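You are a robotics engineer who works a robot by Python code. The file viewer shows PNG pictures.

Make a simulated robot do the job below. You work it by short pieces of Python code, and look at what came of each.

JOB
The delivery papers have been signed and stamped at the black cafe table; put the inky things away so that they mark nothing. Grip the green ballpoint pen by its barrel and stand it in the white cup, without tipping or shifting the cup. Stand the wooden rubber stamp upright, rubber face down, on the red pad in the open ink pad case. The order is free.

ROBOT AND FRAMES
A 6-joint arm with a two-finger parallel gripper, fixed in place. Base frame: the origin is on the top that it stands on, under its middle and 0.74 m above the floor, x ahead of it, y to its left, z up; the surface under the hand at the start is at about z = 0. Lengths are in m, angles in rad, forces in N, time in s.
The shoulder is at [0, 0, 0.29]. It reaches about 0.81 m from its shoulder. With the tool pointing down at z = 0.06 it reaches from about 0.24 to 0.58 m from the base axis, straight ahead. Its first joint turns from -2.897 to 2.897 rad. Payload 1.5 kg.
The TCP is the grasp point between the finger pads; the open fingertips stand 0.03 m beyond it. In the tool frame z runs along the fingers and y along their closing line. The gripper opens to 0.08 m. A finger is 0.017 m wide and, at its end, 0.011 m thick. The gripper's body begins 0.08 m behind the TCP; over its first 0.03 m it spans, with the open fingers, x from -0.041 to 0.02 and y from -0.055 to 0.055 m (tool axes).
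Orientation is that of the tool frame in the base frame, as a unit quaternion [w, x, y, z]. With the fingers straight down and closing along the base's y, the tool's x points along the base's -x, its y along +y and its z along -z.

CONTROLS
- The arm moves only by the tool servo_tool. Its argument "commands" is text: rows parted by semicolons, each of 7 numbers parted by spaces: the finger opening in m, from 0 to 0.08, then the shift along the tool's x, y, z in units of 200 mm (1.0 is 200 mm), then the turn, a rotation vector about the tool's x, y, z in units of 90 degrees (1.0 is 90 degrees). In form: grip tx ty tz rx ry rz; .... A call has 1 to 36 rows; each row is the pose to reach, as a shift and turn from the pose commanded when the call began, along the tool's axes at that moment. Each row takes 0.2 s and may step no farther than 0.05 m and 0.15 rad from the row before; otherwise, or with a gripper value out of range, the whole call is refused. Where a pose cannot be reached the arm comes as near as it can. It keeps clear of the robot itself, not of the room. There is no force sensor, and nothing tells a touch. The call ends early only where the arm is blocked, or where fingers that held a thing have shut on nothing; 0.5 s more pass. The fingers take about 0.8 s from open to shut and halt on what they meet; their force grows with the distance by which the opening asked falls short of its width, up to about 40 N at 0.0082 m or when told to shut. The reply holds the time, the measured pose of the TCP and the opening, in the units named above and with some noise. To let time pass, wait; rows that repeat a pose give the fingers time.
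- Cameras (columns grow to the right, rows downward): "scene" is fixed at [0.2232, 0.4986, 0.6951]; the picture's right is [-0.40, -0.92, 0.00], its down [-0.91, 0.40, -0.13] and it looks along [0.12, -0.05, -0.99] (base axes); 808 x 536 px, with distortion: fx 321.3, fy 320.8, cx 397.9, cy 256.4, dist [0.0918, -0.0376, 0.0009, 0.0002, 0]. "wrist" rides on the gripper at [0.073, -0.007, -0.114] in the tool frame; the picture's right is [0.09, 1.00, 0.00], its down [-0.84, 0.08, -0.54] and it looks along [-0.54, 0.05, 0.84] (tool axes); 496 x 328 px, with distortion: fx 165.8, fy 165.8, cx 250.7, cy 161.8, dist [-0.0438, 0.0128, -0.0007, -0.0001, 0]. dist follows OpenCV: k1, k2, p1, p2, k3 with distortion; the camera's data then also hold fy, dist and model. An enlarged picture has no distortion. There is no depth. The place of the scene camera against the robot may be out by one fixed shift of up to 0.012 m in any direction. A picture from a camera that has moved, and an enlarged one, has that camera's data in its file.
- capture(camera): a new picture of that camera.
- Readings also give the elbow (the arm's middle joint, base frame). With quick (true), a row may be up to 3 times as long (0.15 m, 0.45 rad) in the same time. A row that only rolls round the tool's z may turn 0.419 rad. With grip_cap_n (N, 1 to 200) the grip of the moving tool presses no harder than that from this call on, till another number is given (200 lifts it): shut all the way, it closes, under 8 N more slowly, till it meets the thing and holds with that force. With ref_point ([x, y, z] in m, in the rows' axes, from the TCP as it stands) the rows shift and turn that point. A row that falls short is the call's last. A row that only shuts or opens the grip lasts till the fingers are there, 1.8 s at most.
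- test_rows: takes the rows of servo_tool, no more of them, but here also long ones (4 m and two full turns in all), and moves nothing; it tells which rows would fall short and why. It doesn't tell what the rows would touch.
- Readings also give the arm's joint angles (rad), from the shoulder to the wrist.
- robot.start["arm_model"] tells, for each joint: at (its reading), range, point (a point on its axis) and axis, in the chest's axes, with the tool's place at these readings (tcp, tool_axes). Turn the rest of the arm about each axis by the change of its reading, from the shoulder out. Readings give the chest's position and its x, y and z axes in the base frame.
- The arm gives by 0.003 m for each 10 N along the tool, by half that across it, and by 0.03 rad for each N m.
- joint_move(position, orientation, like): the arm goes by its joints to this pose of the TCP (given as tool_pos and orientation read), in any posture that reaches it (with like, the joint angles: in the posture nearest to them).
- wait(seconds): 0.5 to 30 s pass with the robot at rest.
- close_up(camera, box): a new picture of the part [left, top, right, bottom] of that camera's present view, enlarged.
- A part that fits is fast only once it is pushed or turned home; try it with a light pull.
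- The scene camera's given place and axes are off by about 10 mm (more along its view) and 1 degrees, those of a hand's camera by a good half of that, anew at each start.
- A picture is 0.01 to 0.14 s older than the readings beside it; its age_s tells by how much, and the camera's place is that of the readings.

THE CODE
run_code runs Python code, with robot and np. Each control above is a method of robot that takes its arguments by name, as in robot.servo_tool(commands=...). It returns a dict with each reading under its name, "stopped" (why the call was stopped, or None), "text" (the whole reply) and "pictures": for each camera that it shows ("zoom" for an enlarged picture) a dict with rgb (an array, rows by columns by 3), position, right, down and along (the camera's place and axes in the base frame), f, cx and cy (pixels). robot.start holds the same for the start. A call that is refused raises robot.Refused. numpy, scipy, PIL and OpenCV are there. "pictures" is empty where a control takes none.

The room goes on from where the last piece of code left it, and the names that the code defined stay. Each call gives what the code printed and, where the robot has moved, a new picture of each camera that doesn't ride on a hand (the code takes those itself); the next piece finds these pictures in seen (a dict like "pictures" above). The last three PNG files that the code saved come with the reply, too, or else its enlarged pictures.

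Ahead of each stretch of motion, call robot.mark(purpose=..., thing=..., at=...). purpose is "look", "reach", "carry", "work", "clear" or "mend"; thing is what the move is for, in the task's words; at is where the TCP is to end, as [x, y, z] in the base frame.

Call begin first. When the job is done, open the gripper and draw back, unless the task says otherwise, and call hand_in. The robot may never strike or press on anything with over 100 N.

Request:
begin()

```text
The code runs in /workdir/runs/start0.
clock: 0.0
tool_pos: [0.3341, 0.2177, 0.3167]
orientation: [0.0, 0.0, 1.0, 0.001]
gripper_width: 0.0798
joint angles: [-0.578, 0.307, 0.0, 1.463, -0.492, 1.641, 0.086]
elbow: [0.0975, 0.0645, 0.5669]
chest position: [-0.0001, -0.0, 0.2904]
chest axes: [[1.0, 0.0002, 0.0], [-0.0002, 1.0, 0.0], [0.0, 0.0, 1.0]]
at 0 s; pictures: scene
```

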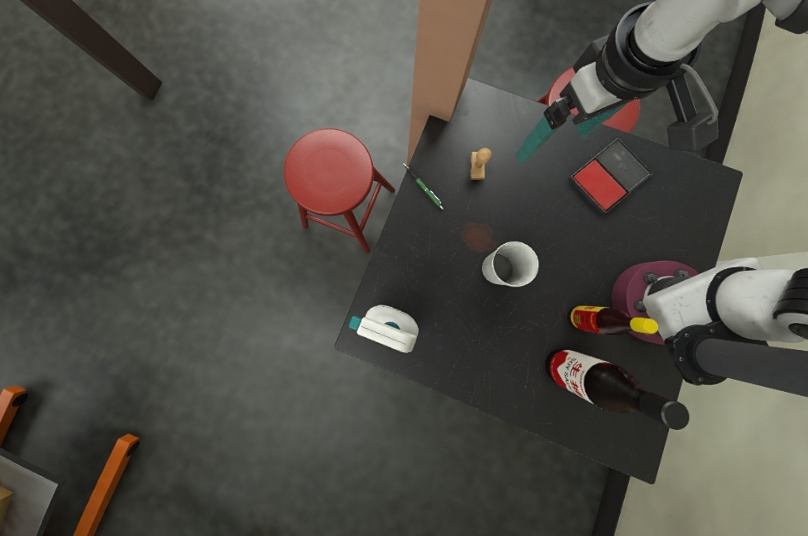

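```python
from PIL import Image
import json
print({k:v for k,v in robot.start.items() if k not in('pictures',)})
for k,p in robot.start['pictures'].items():
    print(k,{a:b for a,b in p.items() if a!='rgb'})
def save(p,name,scale=1):
    im=Image.fromarray(np.asarray(p['rgb']).astype(np.uint8))
    if scale!=1: im=im.resize((int(im.width*scale),int(im.height*scale)),Image.LANCZOS)
    im.save(name)
z=robot.close_up(camera='scene',box=[380,120,560,300]); zA=z['pictures']['zoom']; save(zA,'a.png'); print({a:b for a,b in zA.items() if a!='rgb'}, zA['rgb'].shape)
z=robot.close_up(camera='scene',box=[550,120,670,230]); zB=z['pictures']['zoom']; save(zB,'b.png')
w=robot.capture(camera='wrist'); w0=w['pictures']['wrist']; save(w0,'w.png',2);print({a:b for a,b in w0.items() if a!='rgb'})
```

```text
{'stopped': None, 'text': 'clock: 0.0\ntool_pos: [0.3341, 0.2177, 0.3167]\norientation: [0.0, 0.0, 1.0, 0.001]\ngripper_width: 0.0798\njoint angles: [-0.578, 0.307, 0.0, 1.463, -0.492, 1.641, 0.086]\nelbow: [0.0975, 0.0645, 0.5669]\nchest position: [-0.0001, -0.0, 0.2904]\nchest axes: [[1.0, 0.0002, 0.0], [-0.0002, 1.0, 0.0], [0.0, 0.0, 1.0]]', 'clock': 0.0, 'tool_pos': [0.3341, 0.2177, 0.3167], 'orientation': [0.0, 0.0, 1.0, 0.001], 'gripper_width': 0.0798, 'joint angles': [-0.578, 0.307, 0.0, 1.463, -0.492, 1.641, 0.086], 'elbow': [0.0975, 0.0645, 0.5669], 'chest position': [-0.0001, -0.0, 0.2904], 'chest axes': [[1.0, 0.0002, 0.0], [-0.0002, 1.0, 0.0], [0.0, 0.0, 1.0]], 'arm_model': {'at': [-0.57788, 0.30665, 0.0, 1.46293, -0.49131, 1.64043, 0.08535], 'range': [[-2.86234, 2.86234], [-1.46608, 2.05949], [0.0, 0.0], [0.03491, 2.56563], [-2.86234, 2.86234], [-2.86234, 2.86234], [-3.00197, 3.00197]], 'point': [[0.0, 0.0, -0.1], [0.0, 0.0, 0.0], [0.0228, 0.0148, 0.0858], [0.0998, 0.0651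, 0.277], [0.1783, 0.1163, 0.2887], [0.3347, 0.2183, 0.2511], [0.3347, 0.2184, 0.1811]], 'axis': [[0.0, 0.0, -1.0], [-0.5463, 0.8376, 0.0], [0.0, 0.0, 0.0], [-0.5463, 0.8376, 0.0], [0.8211, 0.5355, -0.1975], [-0.074, 0.8633, -0.4993], [0.0, 0.001, -1.0]], 'slides': [False, False, False, False, False, False, False], 'tcp': [0.3347, 0.2185, 0.0261], 'tool_axes': [[-1.0, -0.0002, 0.0], [-0.0002, 1.0, 0.001], [0.0, 0.001, -1.0]]}}
scene {'position': array([0.2232, 0.4986, 0.6951]), 'right': array([-0.4034, -0.915 ,  0.    ]), 'down': array([-0.9074,  0.4001, -0.1285]), 'along': array([ 0.1176, -0.0518, -0.9917]), 'f': 321.3, 'cx': 397.9, 'cy': 256.4, 'fy': 320.8, 'dist': array([ 0.0918, -0.0376,  0.0009,  0.0002,  0.    ]), 'model': 'radial', 'age_s': 0.072}
wrist {'position': array([0.2626, 0.2121, 0.4305]), 'right': array([-0.093 ,  0.9956,  0.002 ]), 'down': array([0.8365, 0.0771, 0.5426]), 'along': array([ 0.5401,  0.0522, -0.84  ]), 'f': 165.8, 'cx': 250.7, 'cy': 161.8, 'fy': 165.8, 'dist': array([-0.0438,  0.0128, -0.0007, -0.0001,  0.    ]), 'model': 'radial', 'age_s': 0.092}
{'position': array([0.2232, 0.4986, 0.6951]), 'right': array([-0.4034, -0.915 ,  0.    ]), 'down': array([-0.9074,  0.4001, -0.1285]), 'along': array([ 0.1176, -0.0518, -0.9917]), 'f': 970.6, 'cx': 191.3, 'cy': 406.9, 'age_s': 0.072} (539, 808, 3)
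{'position': array([0.2626, 0.2121, 0.4305]), 'right': array([-0.093 ,  0.9956,  0.002 ]), 'down': array([0.8365, 0.0771, 0.5426]), 'along': array([ 0.5401,  0.0522, -0.84  ]), 'f': 165.8, 'cx': 250.7, 'cy': 161.8, 'fy': 165.8, 'dist': array([-0.0438,  0.0128, -0.0007, -0.0001,  0.    ]), 'model': 'radial', 'age_s': 0.092}
at 0 s; pictures: a.png, b.png, w.png
```

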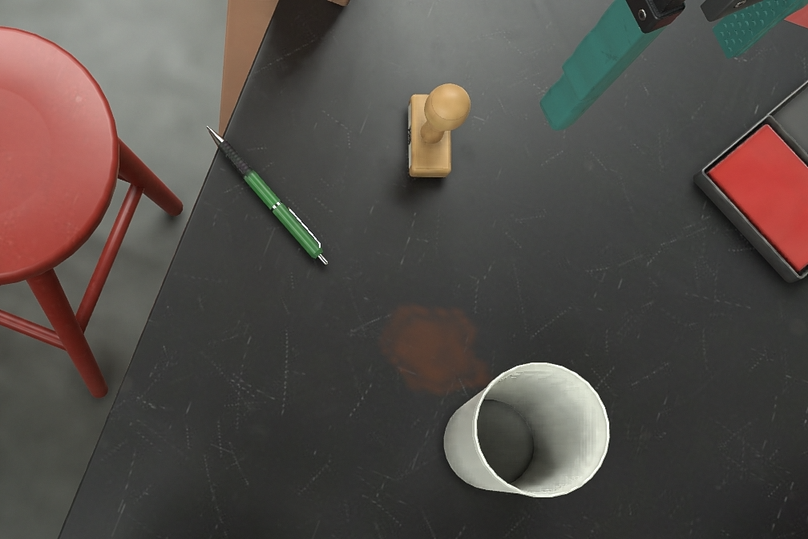

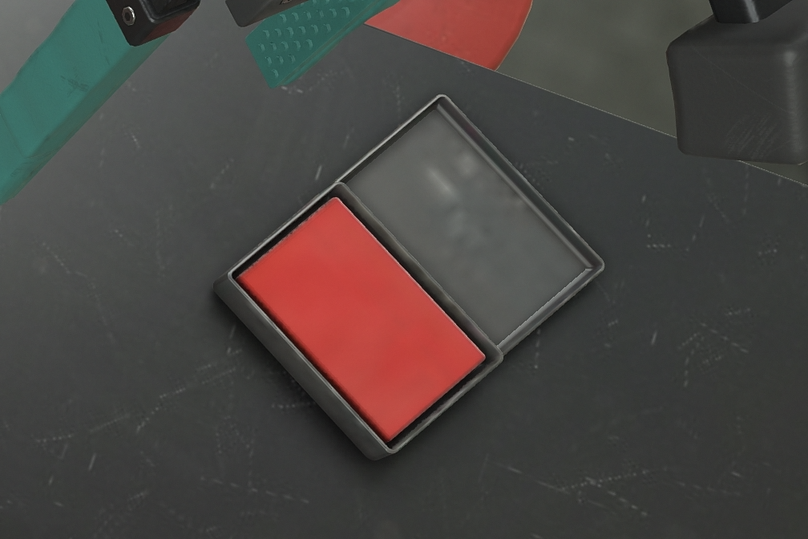

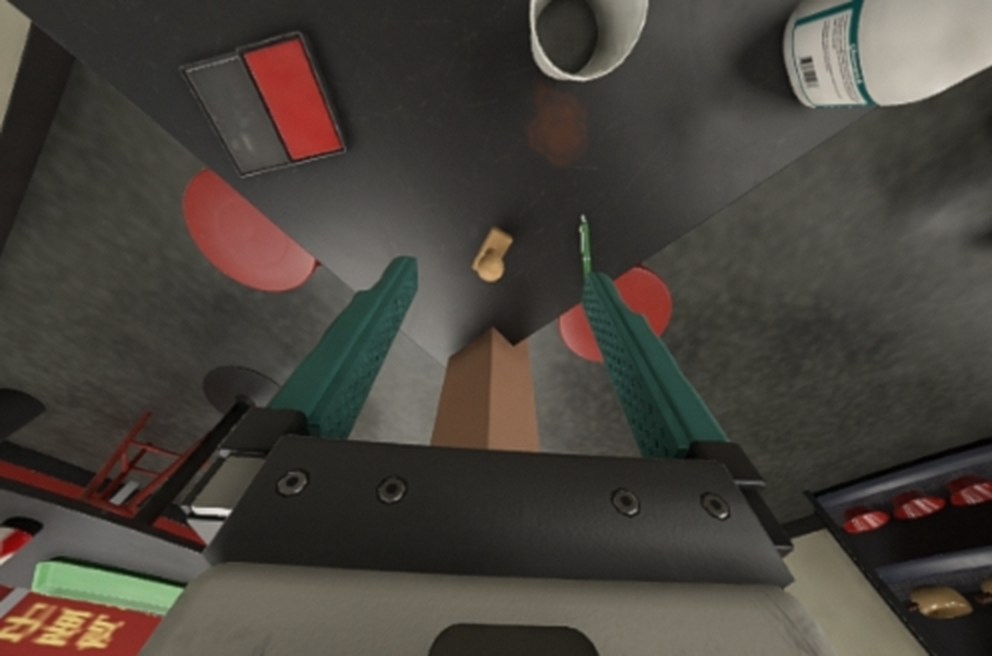

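```python
import cv2
from scipy.spatial.transform import Rotation as Rot
def ray(p,u,v):
    if 'dist' in p and p.get('dist') is not None:
        K=np.array([[p['f'],0,p['cx']],[0,p.get('fy',p['f']),p['cy']],[0,0,1]])
        x,y=cv2.undistortPoints(np.array([[[u,v]]],float),K,np.array(p['dist'],float))[0,0]
    else:
        x=(u-p['cx'])/p['f'];y=(v-p['cy'])/p['f']
    d=x*np.array(p['right'])+y*np.array(p['down'])+np.array(p['along'])
    return np.array(p['position'],float),d/np.linalg.norm(d)
def onz(p,u,v,z=0):
    o,d=ray(p,u,v); return o+d*(z-o[2])/d[2]
def proj(p,X):
    X=np.array(X,float)-p['position']
    c=np.array([X@p['right'],X@p['down'],X@p['along']])
    if 'dist' in p:
        K=np.array([[p['f'],0,p['cx']],[0,p.get('fy',p['f']),p['cy']],[0,0,1]])
        return cv2.projectPoints(c[None],np.zeros(3),np.zeros(3),K,np.array(p['dist'],float))[0][0,0]
    return np.array([p['cx']+p['f']*c[0]/c[2],p['cy']+p['f']*c[1]/c[2]])
def tri(*obs):
    A=np.zeros((3,3));b=np.zeros(3);R=[]
    for p,u,v in obs:
        o,d=ray(p,u,v);M=np.eye(3)-np.outer(d,d);A+=M;b+=M@o;R.append((o,M))
    X=np.linalg.solve(A,b)
    return X,[float(np.linalg.norm(M@(X-o))) for o,M in R]
def cu(cam,box,name):
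    p=robot.close_up(camera=cam,box=box)['pictures']['zoom']; save(p,name); return p
np.set_printoptions(precision=4,suppress=True)
sPen=cu('scene',[385,155,475,215],'a.png')
sSt=cu('scene',[445,138,520,188],'b.png')
sCup=cu('scene',[465,233,555,293],'c.png')
for p in (sPen,sSt,sCup): print(p['f'],p['cx'],p['cy'],p['rgb'].shape)
```

```text
2900.9 116.4 909.9 (539, 808, 3)
3481.8 -499.6 1269.9 (539, 808, 3)
2894.3 -590.7 210.0 (539, 808, 3)
at 0 s; pictures: a.png, b.png, c.png
```

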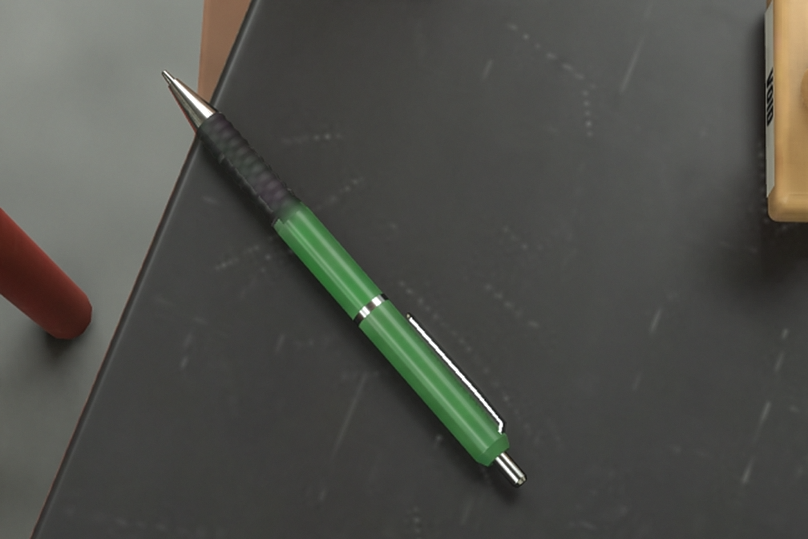

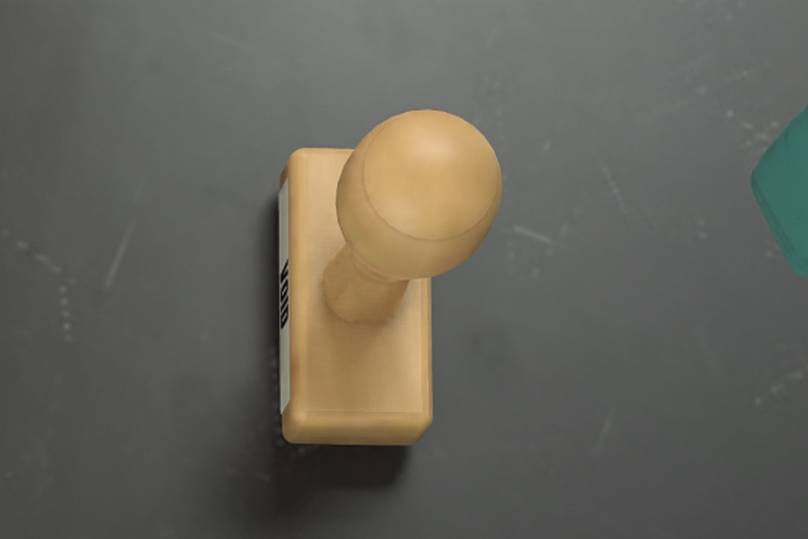

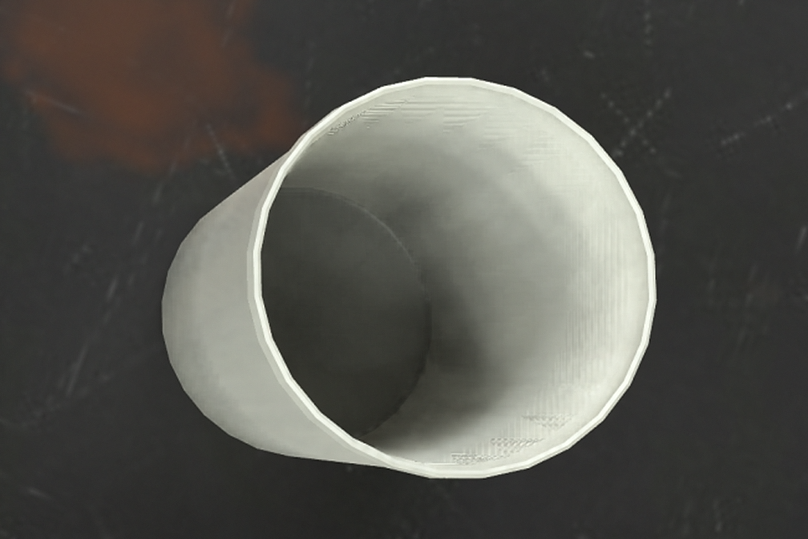

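```python
wSt=cu('wrist',[220,95,310,155],'a.png')
wCup=cu('wrist',[245,0,335,60],'b.png')
wPad=cu('wrist',[75,5,195,95],'c.png')
for p in (wSt,wCup,wPad): print(p['f'],p['cx'],p['cy'],p['rgb'].shape)
```

```text
886.1 170.2 360.7 (324, 496, 3)
838.9 41.9 846.8 (324, 496, 3)
566.6 655.6 554.9 (324, 496, 3)
at 0 s; pictures: a.png, b.png, c.png
```

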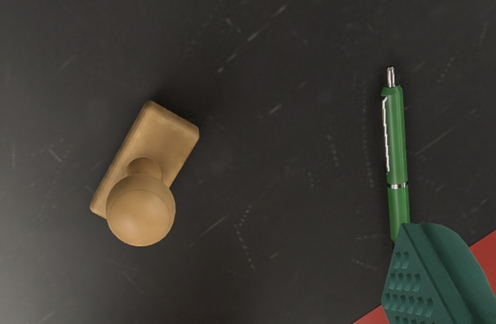

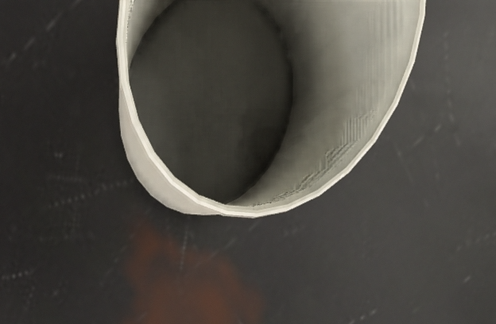

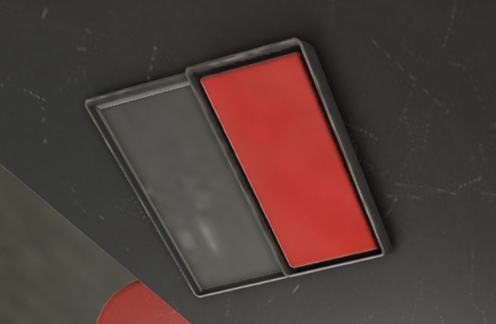

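```python
print('pen button',tri((sPen,521,483),(wSt,390.5,68)), onz(sPen,521,483,.006),onz(wSt,390.5,68,.006))
print('pen ring',tri((sPen,371,309),(wSt,398,186)), onz(sPen,371,309,.006),onz(wSt,398,186,.006))
print('pen tip',onz(sPen,165,71,.006),'grip start',onz(sPen,288,213,.006))
print('knob',tri((sSt,419,194),(wSt,140.5,210)))
print('pad corners')
prs=[((237,278),(377,249)),((336,196),(290,267)),((486,356),(201,78)),((391,441),(300,52))]
for a,b in prs: print(tri((zB,*a),(wPad,*b)),onz(zB,*a,.012),onz(wPad,*b,.012))
print('lid corners')
for a,b in [((442,95),(198,297)),((605,266),(85,101))]: print(tri((zB,*a),(wPad,*b)))
print('stamp block corners')
for a,b in [((291,420),(199,131)),((432,420),(150,100))]: print(tri((sSt,*a),(wSt,*b)))
s0=robot.start['pictures']['scene']
for n,uv in dict(tc1=(335,347),tc2=(468,78),tc3=(742,172),tc4=(654,483),post1=(429,116),post2=(448,122),b1=(585,319),b2=(570,368),jug=(390,328)).items(): print(n,onz(s0,*uv,0))
print('post',onz(w0,494/2,326/2),onz(w0,514/2,345/2),onz(w0,449/2,358/2))
for z in (0.08,0.09,0.10,0.11,0.12,0.13):
    P=np.array([onz(sCup,*uv,z)[:2] for uv in [(248,270),(440,76),(656,280),(470,478),(300,140),(600,140),(600,420),(300,410)]])
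    Q=np.array([onz(wCup,*uv,z)[:2] for uv in [(116,42),(132,125),(180,193),(252,218),(330,187),(395,110),(424,10)]])
    def fit(P):
        A=np.c_[2*P,np.ones(len(P))];s=np.linalg.lstsq(A,(P**2).sum(1),rcond=None)[0];return s[:2],np.sqrt(s[2]+s[0]**2+s[1]**2)
    print(z,fit(P),fit(Q))
P=np.array([onz(sCup,*uv,0)[:2] for uv in [(162,310),(170,262),(200,217),(175,375),(215,428),(275,454)]]);print(fit(P))
```

```text
pen button (array([ 0.3635,  0.3281, -0.0004]), [0.0009162389930743361, 0.0009162389930743625]) [0.3612 0.3298 0.006 ] [0.3629 0.3264 0.006 ]
pen ring (array([0.4187, 0.3442, 0.0041]), [0.0020329959558897386, 0.0020329959558896826]) [0.4161 0.3451 0.006 ] [0.4201 0.3435 0.006 ]
pen tip [0.4927 0.3666 0.006 ] grip start [0.4468 0.3537 0.006 ]
knob (array([0.4234, 0.2151, 0.0501]), [0.002642357397343115, 0.002642357397343055])
pad corners
(array([ 0.3171,  0.0142, -0.038 ]), [0.0009333972182514747, 0.0009333972182514926]) [0.3098 0.0473 0.012 ] [0.3121 0.0353 0.012 ]
(array([ 0.3376, -0.0626, -0.0574]), [0.0014376051586255149, 0.0014376051586254177]) [ 0.3257 -0.0106  0.012 ] [ 0.3282 -0.0237  0.012 ]
(array([ 0.2325, -0.0836, -0.0458]), [0.003161959785870926, 0.0031619597858709198]) [ 0.2342 -0.036   0.012 ] [ 0.2338 -0.0495  0.012 ]
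(array([ 0.2149, -0.0084, -0.027 ]), [0.0022991104028197424, 0.0022991104028197164]) [0.2172 0.0203 0.012 ] [0.217  0.0093 0.012 ]
lid corners
(array([ 0.3676, -0.1501, -0.073 ]), [0.0035599758276733816, 0.0035599758276732055])
(array([ 0.2504, -0.1969, -0.0894]), [0.003625113648431975, 0.003625113648432025])
stamp block corners
(array([0.4024, 0.2404, 0.0013]), [0.00036977672254196614, 0.00036977672254203965])
(array([0.3892, 0.215 , 0.0041]), [0.000305151717669075, 0.00030515171766917136])
tc1 [0.1841 0.6591 0.    ]
tc2 [0.6182 0.1493 0.    ]
tc3 [ 0.1764 -0.2839  0.    ]
tc4 [-0.2884  0.1922  0.    ]
post1 [0.5724 0.2674 0.    ]
post2 [0.5417 0.234  0.    ]
b1 [0.0298 0.1606 0.    ]
b2 [-0.0441  0.2351  0.    ]
jug [0.1728 0.5391 0.    ]
post [0.5449 0.2278 0.    ] [0.5785 0.2629 0.    ] [0.615  0.1586 0.    ]
0.08 (array([0.1934, 0.2683]), np.float64(0.043486076014977844)) (array([0.1852, 0.2752]), np.float64(0.046619602011640504))
0.09 (array([0.1938, 0.272 ]), np.float64(0.04277910030346946)) (array([0.1874, 0.2734]), np.float64(0.045289513509170334))
0.1 (array([0.1943, 0.2758]), np.float64(0.04207212459195778)) (array([0.1896, 0.2716]), np.float64(0.043959425006697875))
0.11 (array([0.1948, 0.2795]), np.float64(0.041365148880449155)) (array([0.1918, 0.2698]), np.float64(0.042629336504225505))
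0.12 (array([0.1953, 0.2833]), np.float64(0.04065817316893746)) (array([0.194, 0.268]), np.float64(0.04129924800175375))
0.13 (array([0.1958, 0.287 ]), np.float64(0.03995119745742859)) (array([0.1962, 0.2662]), np.float64(0.039969159499280045))
(array([0.195 , 0.2762]), np.float64(0.0338331322736609))
at 0 s; pictures: none, as the robot has not moved
```

```python
sF=cu('scene',[505,85,640,175],'a.png')
wF=cu('wrist',[160,105,340,225],'b.png')
sH=cu('scene',[500,0,770,180],'c.png')
def Rq(q): return Rot.from_quat([q[1],q[2],q[3],q[0]]).as_matrix()
R0=Rq(robot.start['orientation']);p0=np.array(robot.start['tool_pos'])
for sy in(-1,1):
  for x in(-.0085,.0085):
    for t in (0,0.011):
        X=p0+R0@np.array([x,sy*(0.04+t),0.03]);print(sy,x,t,proj(sF,X),proj(wF,X))
```

```text
-1 -0.0085 0 [480.2821 189.851 ] [135.9677 115.6649]
-1 -0.0085 0.011 [523.8602 171.276 ] [105.7597 113.1948]
-1 0.0085 0 [516.2459 255.5316] [133.6936  72.5212]
-1 0.0085 0.011 [559.9756 236.7816] [101.659   69.7451]
1 -0.0085 0 [159.7553 326.4746] [349.5893 133.1334]
1 -0.0085 0.011 [115.1822 345.4737] [378.1531 135.4691]
1 0.0085 0 [194.5873 393.4492] [359.8561  92.12  ]
1 0.0085 0.011 [149.8544 412.6293] [390.0469  94.7363]
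at 0 s; pictures: a.png, b.png, c.png
```

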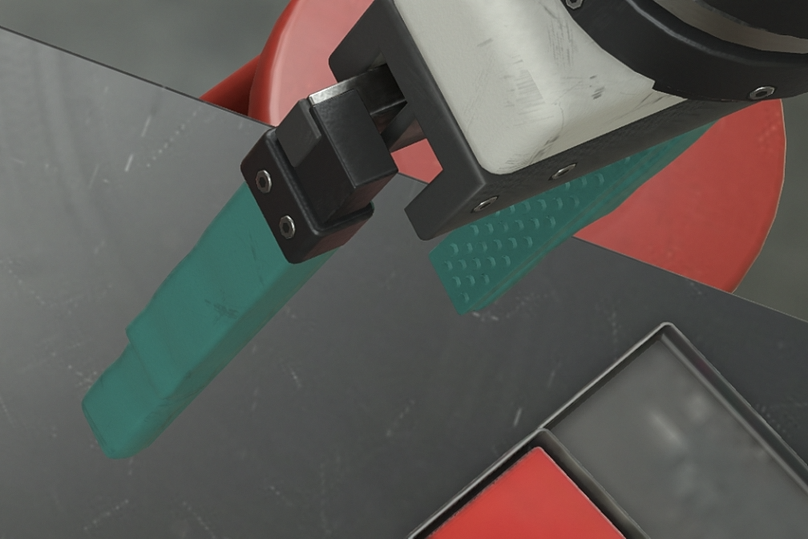

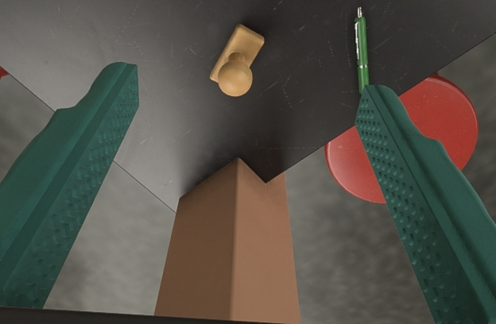

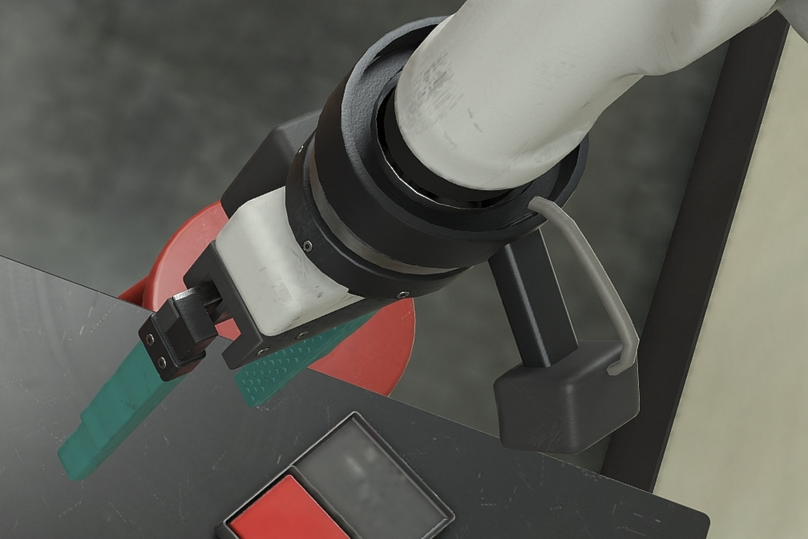

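```python
def camR(p):
    R=np.c_[p['right'],p['down'],p['along']];U,_,V=np.linalg.svd(R);return U@V
def tiles(cam,x0,y0,x1,y1,w,h):
    out=[]
    nx=max(1,int(np.ceil((x1-x0-w)/(w*.9)))+1);ny=max(1,int(np.ceil((y1-y0-h)/(h*.9)))+1)
    for y in np.linspace(y0,y1-h,ny):
        for x in np.linspace(x0,x1-w,nx):
            out.append(robot.close_up(camera=cam,box=[int(x),int(y),int(x)+w,int(y)+h])['pictures']['zoom'])
    return out
import time
t=time.time()
ST={}
ST['s']=dict(cam='scene',tiles=tiles('scene',340,80,745,400,135,90))
ST['w0']=dict(cam='wrist',tiles=tiles('wrist',40,0,440,180,91,60))
print(time.time()-t,[len(s['tiles']) for s in ST.values()])
cal={'scene':np.zeros(6),'wrist':np.zeros(6)}
def pose(p,cam,c=None):
    c=(c or cal)[cam];R=camR(p)
    return np.array(p['position'])+R@c[:3],R@Rot.from_rotvec(c[3:]).as_matrix()
def cor(p,cam):
    o,R=pose(p,cam);q=dict(p);q.update(position=o,right=R[:,0],down=R[:,1],along=R[:,2]);return q
RES=0.0005;X0,X1,Y0,Y1=0.05,0.65,-0.2,0.55
def rect(st,z=0,box=None,res=None):
    res=res or RES; x0,x1,y0,y1=box or (X0,X1,Y0,Y1)
    xs=np.arange(x0,x1,res);ys=np.arange(y0,y1,res)
    G=np.stack(list(np.meshgrid(xs,ys,indexing='ij'))+[np.full((len(xs),len(ys)),z)],-1)
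    acc=np.zeros(G.shape,np.float32);W=np.zeros(G.shape[:2],np.float32)
    o,R=pose(st['tiles'][0],st['cam']);C=(G-o)@R
    xn=(C[...,0]/C[...,2]).astype(np.float32);yn=(C[...,1]/C[...,2]).astype(np.float32);fr=C[...,2]>0.01
    for p in st['tiles']:
        u=xn*np.float32(p['f'])+np.float32(p['cx']);v=yn*np.float32(p['f'])+np.float32(p['cy']);h,w=p['rgb'].shape[:2]
        wt=np.clip(np.minimum(np.minimum(u,w-1-u),np.minimum(v,h-1-v)),0,40)*fr
        acc+=cv2.remap(np.asarray(p['rgb'],np.float32),u,v,cv2.INTER_LINEAR)*wt[...,None];W+=wt
    return acc/np.maximum(W,1e-6)[...,None],W>0
for k in ST:
    im,m=rect(ST[k]);Image.fromarray(np.clip(im*1.6,0,255).astype(np.uint8)).save(f'r_{k}.png')
print([p['position'] for p in ST['w0']['tiles'][:4]])
```

```text
33.384279012680054 [16, 20]
[array([0.2626, 0.2121, 0.4305]), array([0.2626, 0.2121, 0.4305]), array([0.2626, 0.2121, 0.4305]), array([0.2626, 0.2121, 0.4305])]
at 0 s; pictures: r_s.png, r_w0.png
```

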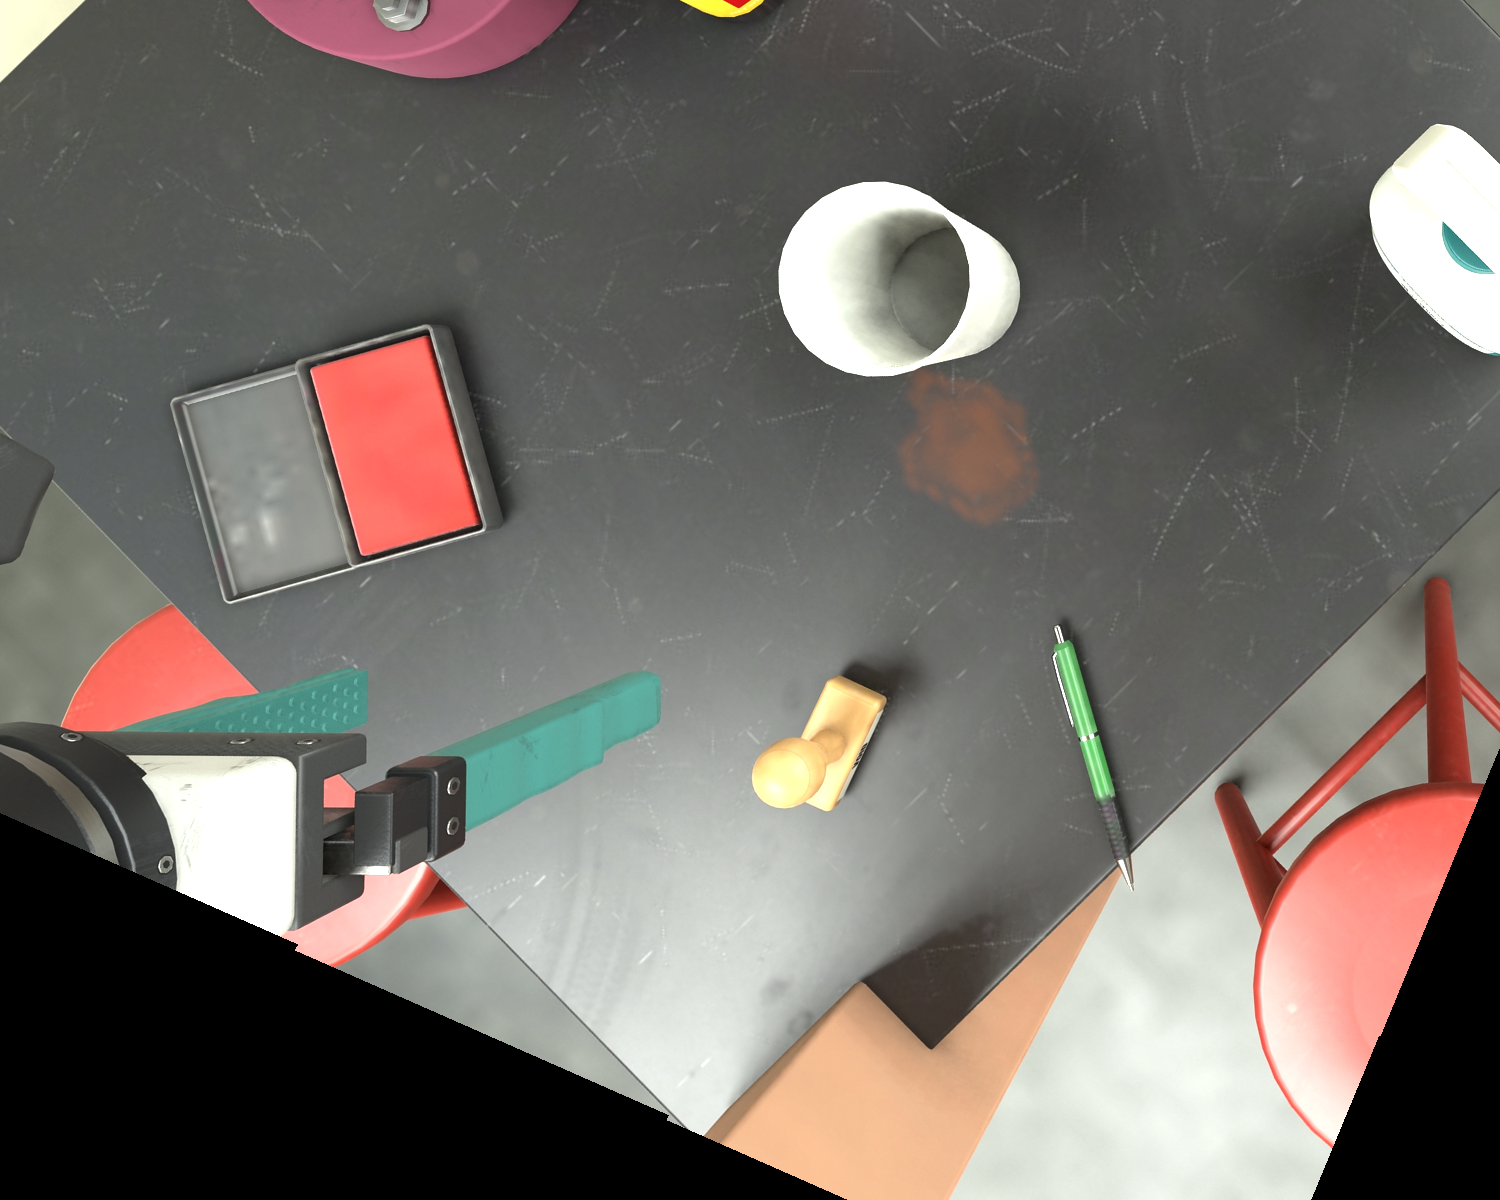

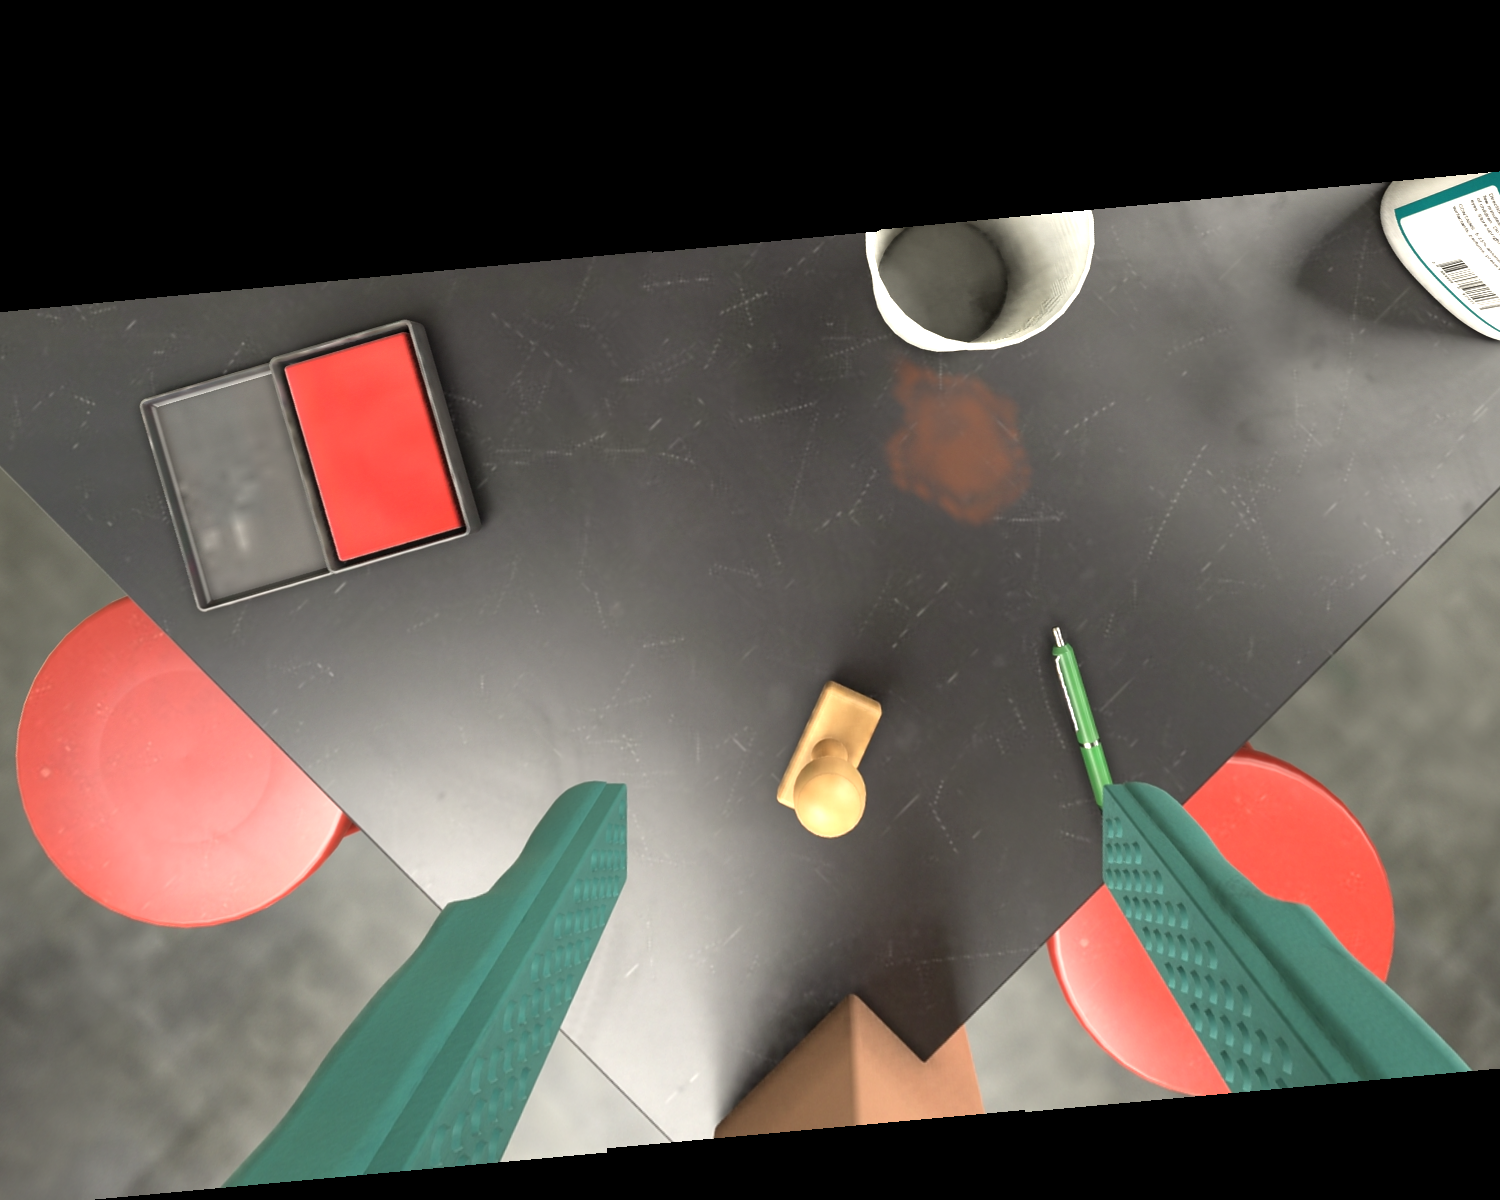

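```python
from scipy.optimize import least_squares
def hp(im,m):
    g=im.mean(-1);sat=im.max(-1)-im.min(-1)
    b=cv2.medianBlur(np.clip(g,0,255).astype(np.uint8),15).astype(np.float32)
    h=(cv2.GaussianBlur(g,(0,0),1.0)-cv2.GaussianBlur(g,(0,0),4))
    gb=cv2.GaussianBlur(b,(0,0),2);gr=np.hypot(*np.gradient(gb))
    bad=(sat>25)|(~m)|(gr>1.5)|(b>190)
    bad=cv2.dilate(bad.astype(np.uint8),np.ones((21,21)))>0
    h[bad]=0;return h,~bad
tablepoly=np.array([[0.184,0.659],[0.572,0.267],[0.54,0.234],[0.618,0.149],[0.176,-0.284],[-0.288,0.192]],np.float32)
def nrm(st,X,c=None):
    o,R=pose(st['tiles'][0],st['cam'],c);C=(np.array(X)-o)@R;return C[...,:2]/C[...,2:]
def back(st,n,z=0,c=None):
    o,R=pose(st['tiles'][0],st['cam'],c);d=np.c_[n,np.ones(len(n))]@R.T;return o+d*((z-o[2])/d[:,2:])
def match(a,b,S=30,H=24,thr=.6):
    A,ma=hp(*rect(ST[a]));B,mb=hp(*rect(ST[b]));out=[]
    for i in range(H+S,A.shape[0]-H-S,24):
        for j in range(H+S,A.shape[1]-H-S,24):
            x,y=X0+i*RES,Y0+j*RES
            if cv2.pointPolygonTest(tablepoly,(x,y),True)<0.02: continue
            if ma[i-H:i+H,j-H:j+H].mean()<.95 or mb[i-H:i+H,j-H:j+H].mean()<.95: continue
            T=A[i-H:i+H,j-H:j+H]
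            if T.std()<0.5: continue
            r=cv2.matchTemplate(B[i-H-S:i+H+S,j-H-S:j+H+S],T,cv2.TM_CCOEFF_NORMED)
            k,l=np.unravel_index(r.argmax(),r.shape)
            if r[k,l]<thr or min(k,l)==0 or max(k,l)==2*S: continue
            r2=r.copy();r2[max(0,k-4):k+5,max(0,l-4):l+5]=0
            if r2.max()>r[k,l]*.85: continue
            dk=.5*(r[k-1,l]-r[k+1,l])/(r[k-1,l]-2*r[k,l]+r[k+1,l]);dl=.5*(r[k,l-1]-r[k,l+1])/(r[k,l-1]-2*r[k,l]+r[k,l+1])
            out.append([x,y,0,x+(k+dk-S)*RES,y+(l+dl-S)*RES,0])
    out=np.array(out);print(a,b,len(out),'matches')
    if len(out)==0: return None
    return (a,b,nrm(ST[a],out[:,:3]),nrm(ST[b],out[:,3:]))
M=[match('s','w0')]
AN=[] # (pic,cam,uv,X,sigma m)
for uv,x,sy in [((137,65),.0078,-1),((139,104),-.0078,-1),((367,85),.0078,1),((356,123),-.0078,1)]:
    AN.append((wF,'wrist',uv,p0+R0@np.array([x,sy*.04,.03]),.0012))
for uv,x,sy in [((429,257),-.0078,-1),((463,316),.0078,-1)]:
    AN.append((sF,'scene',uv,p0+R0@np.array([x,sy*.04,.03]),.0012))
def resid(x):
    c={'scene':x[:6],'wrist':x[6:12]};z=x[12];r=[]
    for a,b,na,nb in M:
        r.append((back(ST[a],na,z,c)-back(ST[b],nb,z,c))[:,:2].ravel()/.0005)
    for p,cam,uv,X,s in AN:
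        o,R=pose(p,cam,c);C=(X-o)@R
        r.append((C[:2]-C[2]*np.array([uv[0]-p['cx'],uv[1]-p['cy']])/p['f'])/s)
    r.append(x/np.array([.008,.008,.012,.012,.012,.012,.004,.004,.005,.008,.008,.008,.001]))
    return np.concatenate(r)
s=least_squares(resid,np.zeros(13),loss='soft_l1',x_scale=.01)
print(s.x,np.sqrt(np.diag(np.linalg.inv(s.jac.T@s.jac))),np.median(abs(s.fun)),s.fun[-25:])
cal={'scene':s.x[:6],'wrist':s.x[6:12]}
S=lambda p:cor(p,'scene');W=lambda p:cor(p,'wrist')
def report():
    print('pen button',tri((S(sPen),521,483),(W(wSt),390.5,68)))
    print('pen ring',tri((S(sPen),371,309),(W(wSt),398,186)))
    print('pen tip',onz(S(sPen),165,71,.006))
    print('knob',tri((S(sSt),419,194),(W(wSt),140.5,210)))
    for a,b in prs: print('pad',tri((S(zB),*a),(W(wPad),*b)))
    for a,b in [((291,420),(199,131)),((432,420),(150,100))]: print('block',tri((S(sSt),*a),(W(wSt),*b)))
    for z in (0.09,0.095,0.10,0.105,0.11):
        P=np.array([onz(S(sCup),*uv,z)[:2] for uv in [(248,270),(440,76),(656,280),(470,478),(300,140),(600,140),(600,420),(300,410)]])
        Q=np.array([onz(W(wCup),*uv,z)[:2] for uv in [(116,42),(132,125),(180,193),(252,218),(330,187),(395,110),(424,10)]])
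        print(z,fit(P),fit(Q))
    print(fit(np.array([onz(S(sCup),*uv,0)[:2] for uv in [(162,310),(170,262),(200,217),(175,375),(215,428),(275,454)]])))
report()
```

```text
s w0 404 matches
[ 0.002  -0.0086 -0.0201 -0.0077  0.0005 -0.007  -0.001   0.0033  0.0023
  0.0019 -0.0054 -0.0013  0.0002] [0.0018 0.0018 0.0026 0.0009 0.0014 0.0064 0.0007 0.0006 0.0015 0.0012
 0.0036 0.0054 0.001 ] 0.21399352517836867 [ 0.1792 -0.1774  0.1809  0.3104 -0.1619 -0.141   0.1881  0.0722  0.5331
 -0.1938 -0.1002 -0.3018  0.2482 -1.0737 -1.6759 -0.6406  0.0429 -0.5828
 -0.2509  0.8311  0.4568  0.2408 -0.67   -0.1674  0.2406]
pen button (array([0.3659, 0.323 , 0.0062]), [0.00037688161813355945, 0.0003768816181335922])
pen ring (array([0.422 , 0.3395, 0.0079]), [0.0007246073098949115, 0.0007246073098950832])
pen tip [0.5001 0.362  0.006 ]
knob (array([0.4245, 0.2115, 0.0621]), [2.3495584879625893e-05, 2.3495584879726805e-05])
pad (array([0.3151, 0.032 , 0.012 ]), [0.00033075744772420763, 0.00033075744772416416])
pad (array([ 0.3315, -0.0276,  0.0116]), [2.046945266793259e-05, 2.046945266792453e-05])
pad (array([ 0.2374, -0.0473,  0.0213]), [4.5840026731962155e-06, 4.584002673245905e-06])
pad (array([0.2204, 0.01  , 0.021 ]), [0.0007529264334068963, 0.000752926433406831])
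block (array([0.4038, 0.2363, 0.0128]), [0.0012864101503858062, 0.00128641015038589])
block (array([0.39  , 0.2116, 0.0185]), [0.001910807451608448, 0.0019108074516084896])
0.09 (array([0.1943, 0.2609]), np.float64(0.04424996076910021)) (array([0.1912, 0.271 ]), np.float64(0.045195678442034315))
0.095 (array([0.1945, 0.2628]), np.float64(0.043896609655491525)) (array([0.1923, 0.2701]), np.float64(0.04453178446419713))
0.1 (array([0.1948, 0.2646]), np.float64(0.043543258541883956)) (array([0.1934, 0.2693]), np.float64(0.04386789048635973))
0.105 (array([0.1951, 0.2665]), np.float64(0.04318990742827494)) (array([0.1945, 0.2684]), np.float64(0.04320399650852177))
0.11 (array([0.1953, 0.2684]), np.float64(0.042836556314665285)) (array([0.1956, 0.2675]), np.float64(0.042540102530684853))
(array([0.1949, 0.2664]), np.float64(0.03485304756151892))
at 0 s; pictures: none, as the robot has not moved
```

```python
from scipy.spatial.transform import Slerp
from PIL import ImageDraw
am=robot.start['arm_model']
def fk(q):
    R=np.eye(3);t=np.zeros(3);pts=[]
    for i in range(7):
        ax=np.array(am['axis'][i]);p=np.array(am['point'][i]);pts.append(R@p+t+[0,0,.2904])
        if i==2: continue
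        Ri=Rot.from_rotvec(ax/np.linalg.norm(ax)*(q[i]-am['at'][i])).as_matrix()
        t=t+R@(p-Ri@p);R=R@Ri
    return R@np.array(am['tcp'])+t+[0,0,.2904],R@np.array(am['tool_axes']).T,pts
def ik(p,R,q0):
    def f(q):
        a,b,_=fk(q);return np.r_[a-p,.2*Rot.from_matrix(b.T@R).as_rotvec(),1e-4*(q-q0)]
    s=least_squares(f,q0);return s.x,np.linalg.norm(s.fun[:6])
Rd=np.diag([-1.,1,-1])
def ori(yaw,tilt=0): # tilt>0: fingers point outward along yaw
    return Rot.from_euler('z',yaw,degrees=True).as_matrix()@Rot.from_euler('y',-tilt,degrees=True).as_matrix()@Rd
q=np.array(am['at'])
for n,tip,R in [('stamp',[.4245,.2115,.035],ori(-25)),('pad',[.276,-.008,.05],ori(15)),('mid',[.37,.17,.15],ori(16,10)),('prepen',[.422,.34,.06],ori(16,25)),('pen',[.422,.34,.005],ori(16,25)),('up',[.422,.34,.1],ori(16,20)),('up2',[.34,.31,.19],ori(16,-10)),('precup',[.2,.27,.21],ori(16,-42)),('cup',[.18,.263,.08],ori(16,-42))]:
    q,e=ik(np.array(tip)-.03*R[:,2],R,q);print(n,q,round(e,4),'wrist',fk(q)[2][5],'elbow',fk(q)[2][3])
# stamp and pad directions
Ss=S(sSt);a=onz(Ss,293,160,.02);b=onz(Ss,293,412,.02);print('stamp dir',np.degrees(np.arctan2(*(a-b)[[1,0]])))
a=onz(Ss,430,280,.02);b=onz(Ss,433,415,.02);print('stamp dir',np.degrees(np.arctan2(*(a-b)[[1,0]])))
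a=onz(W(wSt),90,205,.02);b=onz(W(wSt),147,102,.02);print('stamp dir',np.degrees(np.arctan2(*(a-b)[[1,0]])))
PC=np.array([onz(S(zB),*a,.016) for a,b in prs]);print(PC,PC.mean(0),np.degrees(np.arctan2(*(PC[0]+PC[1]-PC[2]-PC[3])[[1,0]])))
# camera body box overlay
o,Rc=pose(w0,'wrist');im=Image.fromarray(sH['rgb'].astype(np.uint8));d=ImageDraw.Draw(im)
import itertools
cs=[np.array(c) for c in itertools.product((-.021,.021),(-.021,.021),(-.026,0))]
for a,b in itertools.combinations(cs,2):
    if (a!=b).sum()==1: d.line([tuple(proj(S(sH),o+Rc@a)),tuple(proj(S(sH),o+Rc@b))],fill='yellow')
im.save('a.png')
```

```text
stamp [-0.4622  0.8751  0.      1.4491 -0.2528  0.9537  0.6457] 0.0 wrist [0.4245 0.2115 0.29  ] elbow [0.2233 0.1113 0.4597]
pad [ 0.0289  0.4039  0.      2.3622 -0.1099  0.4346 -0.4007] 0.0 wrist [ 0.276 -0.008  0.305] elbow [ 0.1454 -0.0042  0.5545]
mid [-0.4491  0.3534  0.      1.93   -0.2542  0.7985 -0.0048] 0.0 wrist [0.3274 0.1578 0.4011] elbow [0.1189 0.0573 0.5615]
prepen [-0.7725  0.7943  0.      1.6148 -0.662   0.4579  0.8484] 0.0 wrist [0.3184 0.3103 0.2911] elbow [0.1683 0.1641 0.4793]
pen [-0.7725  0.9257  0.      1.5971 -0.8212  0.3514  1.0742] 0.0 wrist [0.3184 0.3103 0.2361] elbow [0.1846 0.1799 0.4468]
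up [-0.7515  0.7439  0.      1.5005 -0.4586  0.6988  0.4986] 0.0 wrist [0.3382 0.316  0.3396] elbow [0.1646 0.1538 0.4909]
up2 [-0.7     0.7345  0.      1.1281 -0.4589  1.7296 -0.1249] 0.0 wrist [0.3826 0.3222 0.4411] elbow [0.1708 0.1439 0.493 ]
precup [-0.7165  0.7124  0.      1.3218 -0.5022  2.2315 -0.3985] 0.0 wrist [0.364  0.3171 0.3995] elbow [0.165  0.1437 0.4979]
cup [-0.7335  0.89    0.      1.511  -0.2226  1.7145 -0.2201] 0.0 wrist [0.344  0.3101 0.2695] elbow [0.1872 0.1687 0.456 ]
stamp dir -24.975301413159407
stamp dir -24.02777186676072
stamp dir -24.30515649861213
[[ 0.3143  0.0347  0.016 ]
 [ 0.3309 -0.0243  0.016 ]
 [ 0.2375 -0.0514  0.016 ]
 [ 0.2197  0.006   0.016 ]] [ 0.2756 -0.0088  0.016 ] 16.53172950892553
at 0 s; pictures: a.png
```

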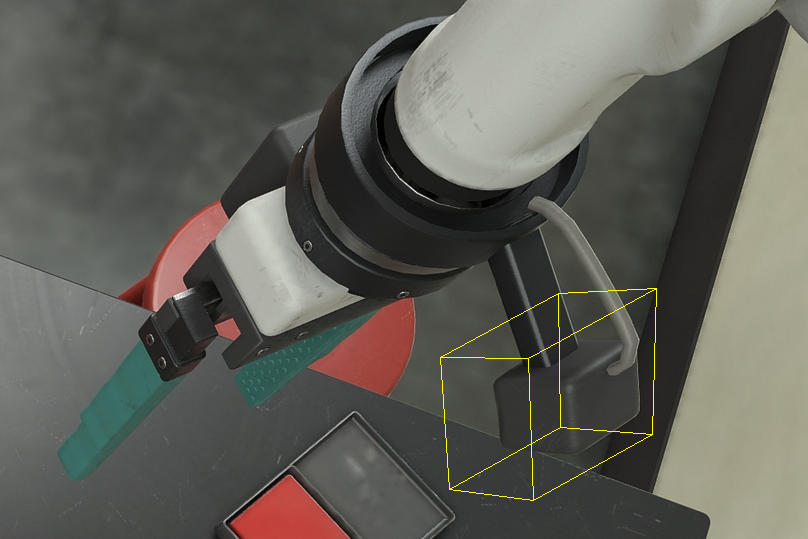

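```python
from scipy.interpolate import CubicSpline, PchipInterpolator
cmd=dict(p=np.array([.3344,.2181,.3166]),R=R0.copy(),g=0.08)
def rows_of(poses):
    out=[]
    for p,R,g in poses:
        t=cmd['R'].T@(np.array(p)-cmd['p'])/.2;r=Rot.from_matrix(cmd['R'].T@R).as_rotvec()/(np.pi/2)
        out.append(' '.join(f'{v:.5f}' for v in [g,*t,*r]))
    return '; '.join(out)
def ease(n): 
    t=np.arange(1,n+1)/n;return t*t*(3-2*t)
def bez(P,s):
    P=np.array(P,float)
    while len(P)>1: P=P[:-1]*(1-s)+P[1:]*s
    return P[0]
def path(ctrl,R,g,n,r0=0,r1=1):
    P=[cmd['p']]+list(ctrl);ss=np.linspace(0,1,200);B=np.array([bez(P,s) for s in ss]);L=np.r_[0,np.cumsum(np.linalg.norm(np.diff(B,axis=0),axis=1))+1e-9*ss[1:]]
    rv=Rot.from_matrix(cmd['R'].T@R).as_rotvec();out=[]
    for e in ease(n):
        k=np.clip((e-r0)/(r1-r0),0,1)
        out.append((bez(P,np.interp(e*L[-1],L,ss)),cmd['R']@Rot.from_rotvec(rv*k).as_matrix(),g))
    return out
def steps(poses):
    pp,RR=cmd['p'],cmd['R'];a=b=0
    for p,R,g in poses:
        a=max(a,np.linalg.norm(p-pp));b=max(b,Rot.from_matrix(RR.T@R).magnitude());pp,RR=p,R
    return a,b
def go(poses,**kw):
    global last
    print('max step',steps(poses),len(poses))
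    last=robot.servo_tool(commands=rows_of(poses),**kw)
    cmd.update(p=np.array(poses[-1][0]),R=poses[-1][1],g=poses[-1][2])
    print(last['text']);print('stopped',last['stopped'],'err',np.array(last['tool_pos'])-cmd['p'],Rot.from_matrix(Rq(last['orientation'])@cmd['R'].T).as_rotvec())
    return last
tgt=np.array([.4245,.2115,.135])
P=path([[.4245,.2115,.24],tgt],ori(-24.5),0.06,9)
print(robot.test_rows(commands=rows_of(P))['text'])
robot.mark(purpose='reach',thing='wooden rubber stamp',at=[.4245,.2115,.07])
go(P)
print(last['pictures'].keys())
w1=robot.capture(camera='wrist')['pictures']['wrist'];save(w1,'w.png',2)
```

```text
every row is in reach
max step (np.float64(0.03479108991562494), 0.07097509322936736) 9
clock: 2.2
tool_pos: [0.4256, 0.2102, 0.134]
orientation: [0.001, 0.212, 0.977, -0.003]
gripper_width: 0.0601
joint angles: [-0.464, 0.742, 0.0, 1.419, -0.319, 1.15, 0.583]
elbow: [0.1991, 0.0994, 0.4915]
joints allow a turn about the tool's z of: [2.443, -3.491]
chest position: [-0.0001, -0.0, 0.2904]
chest axes: [[1.0, 0.0, 0.0], [0.0, 1.0, 0.0], [0.0, 0.0, 1.0]]
stopped None err [ 0.0011 -0.0013 -0.001 ] [-0.0063 -0.0007  0.0002]
dict_keys([])
at 2 s; pictures: scene, w.png
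```

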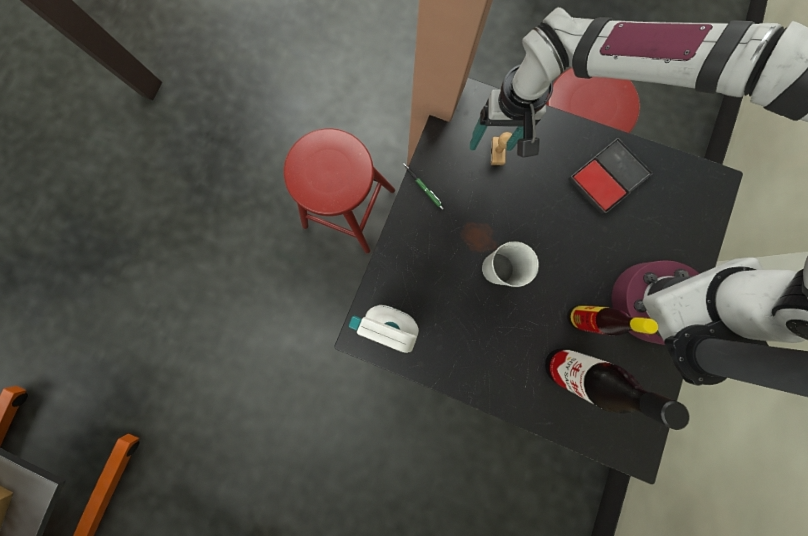

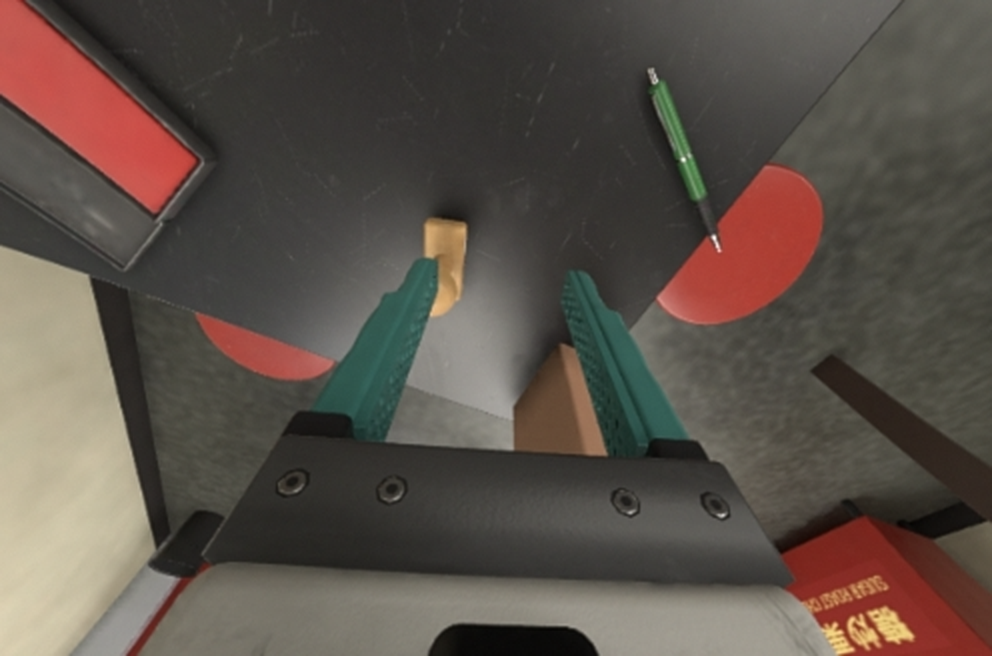

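```python
sSt2=cu('scene',[462,120,537,170],'a.png')
wSt2=cu('wrist',[180,102,271,162],'b.png')
wPen2=cu('wrist',[265,28,425,133],'c.png')
ST['w1']=dict(cam='wrist',tiles=tiles('wrist',40,0,440,180,136,90))
print(ST['w1']['tiles'][0]['position'],ST['w1']['tiles'][-1]['position'],w1['position'])
```

```text
[0.356 0.236 0.25 ] [0.356 0.236 0.25 ] [0.356 0.236 0.25 ]
at 2 s; pictures: a.png, b.png, c.png
```

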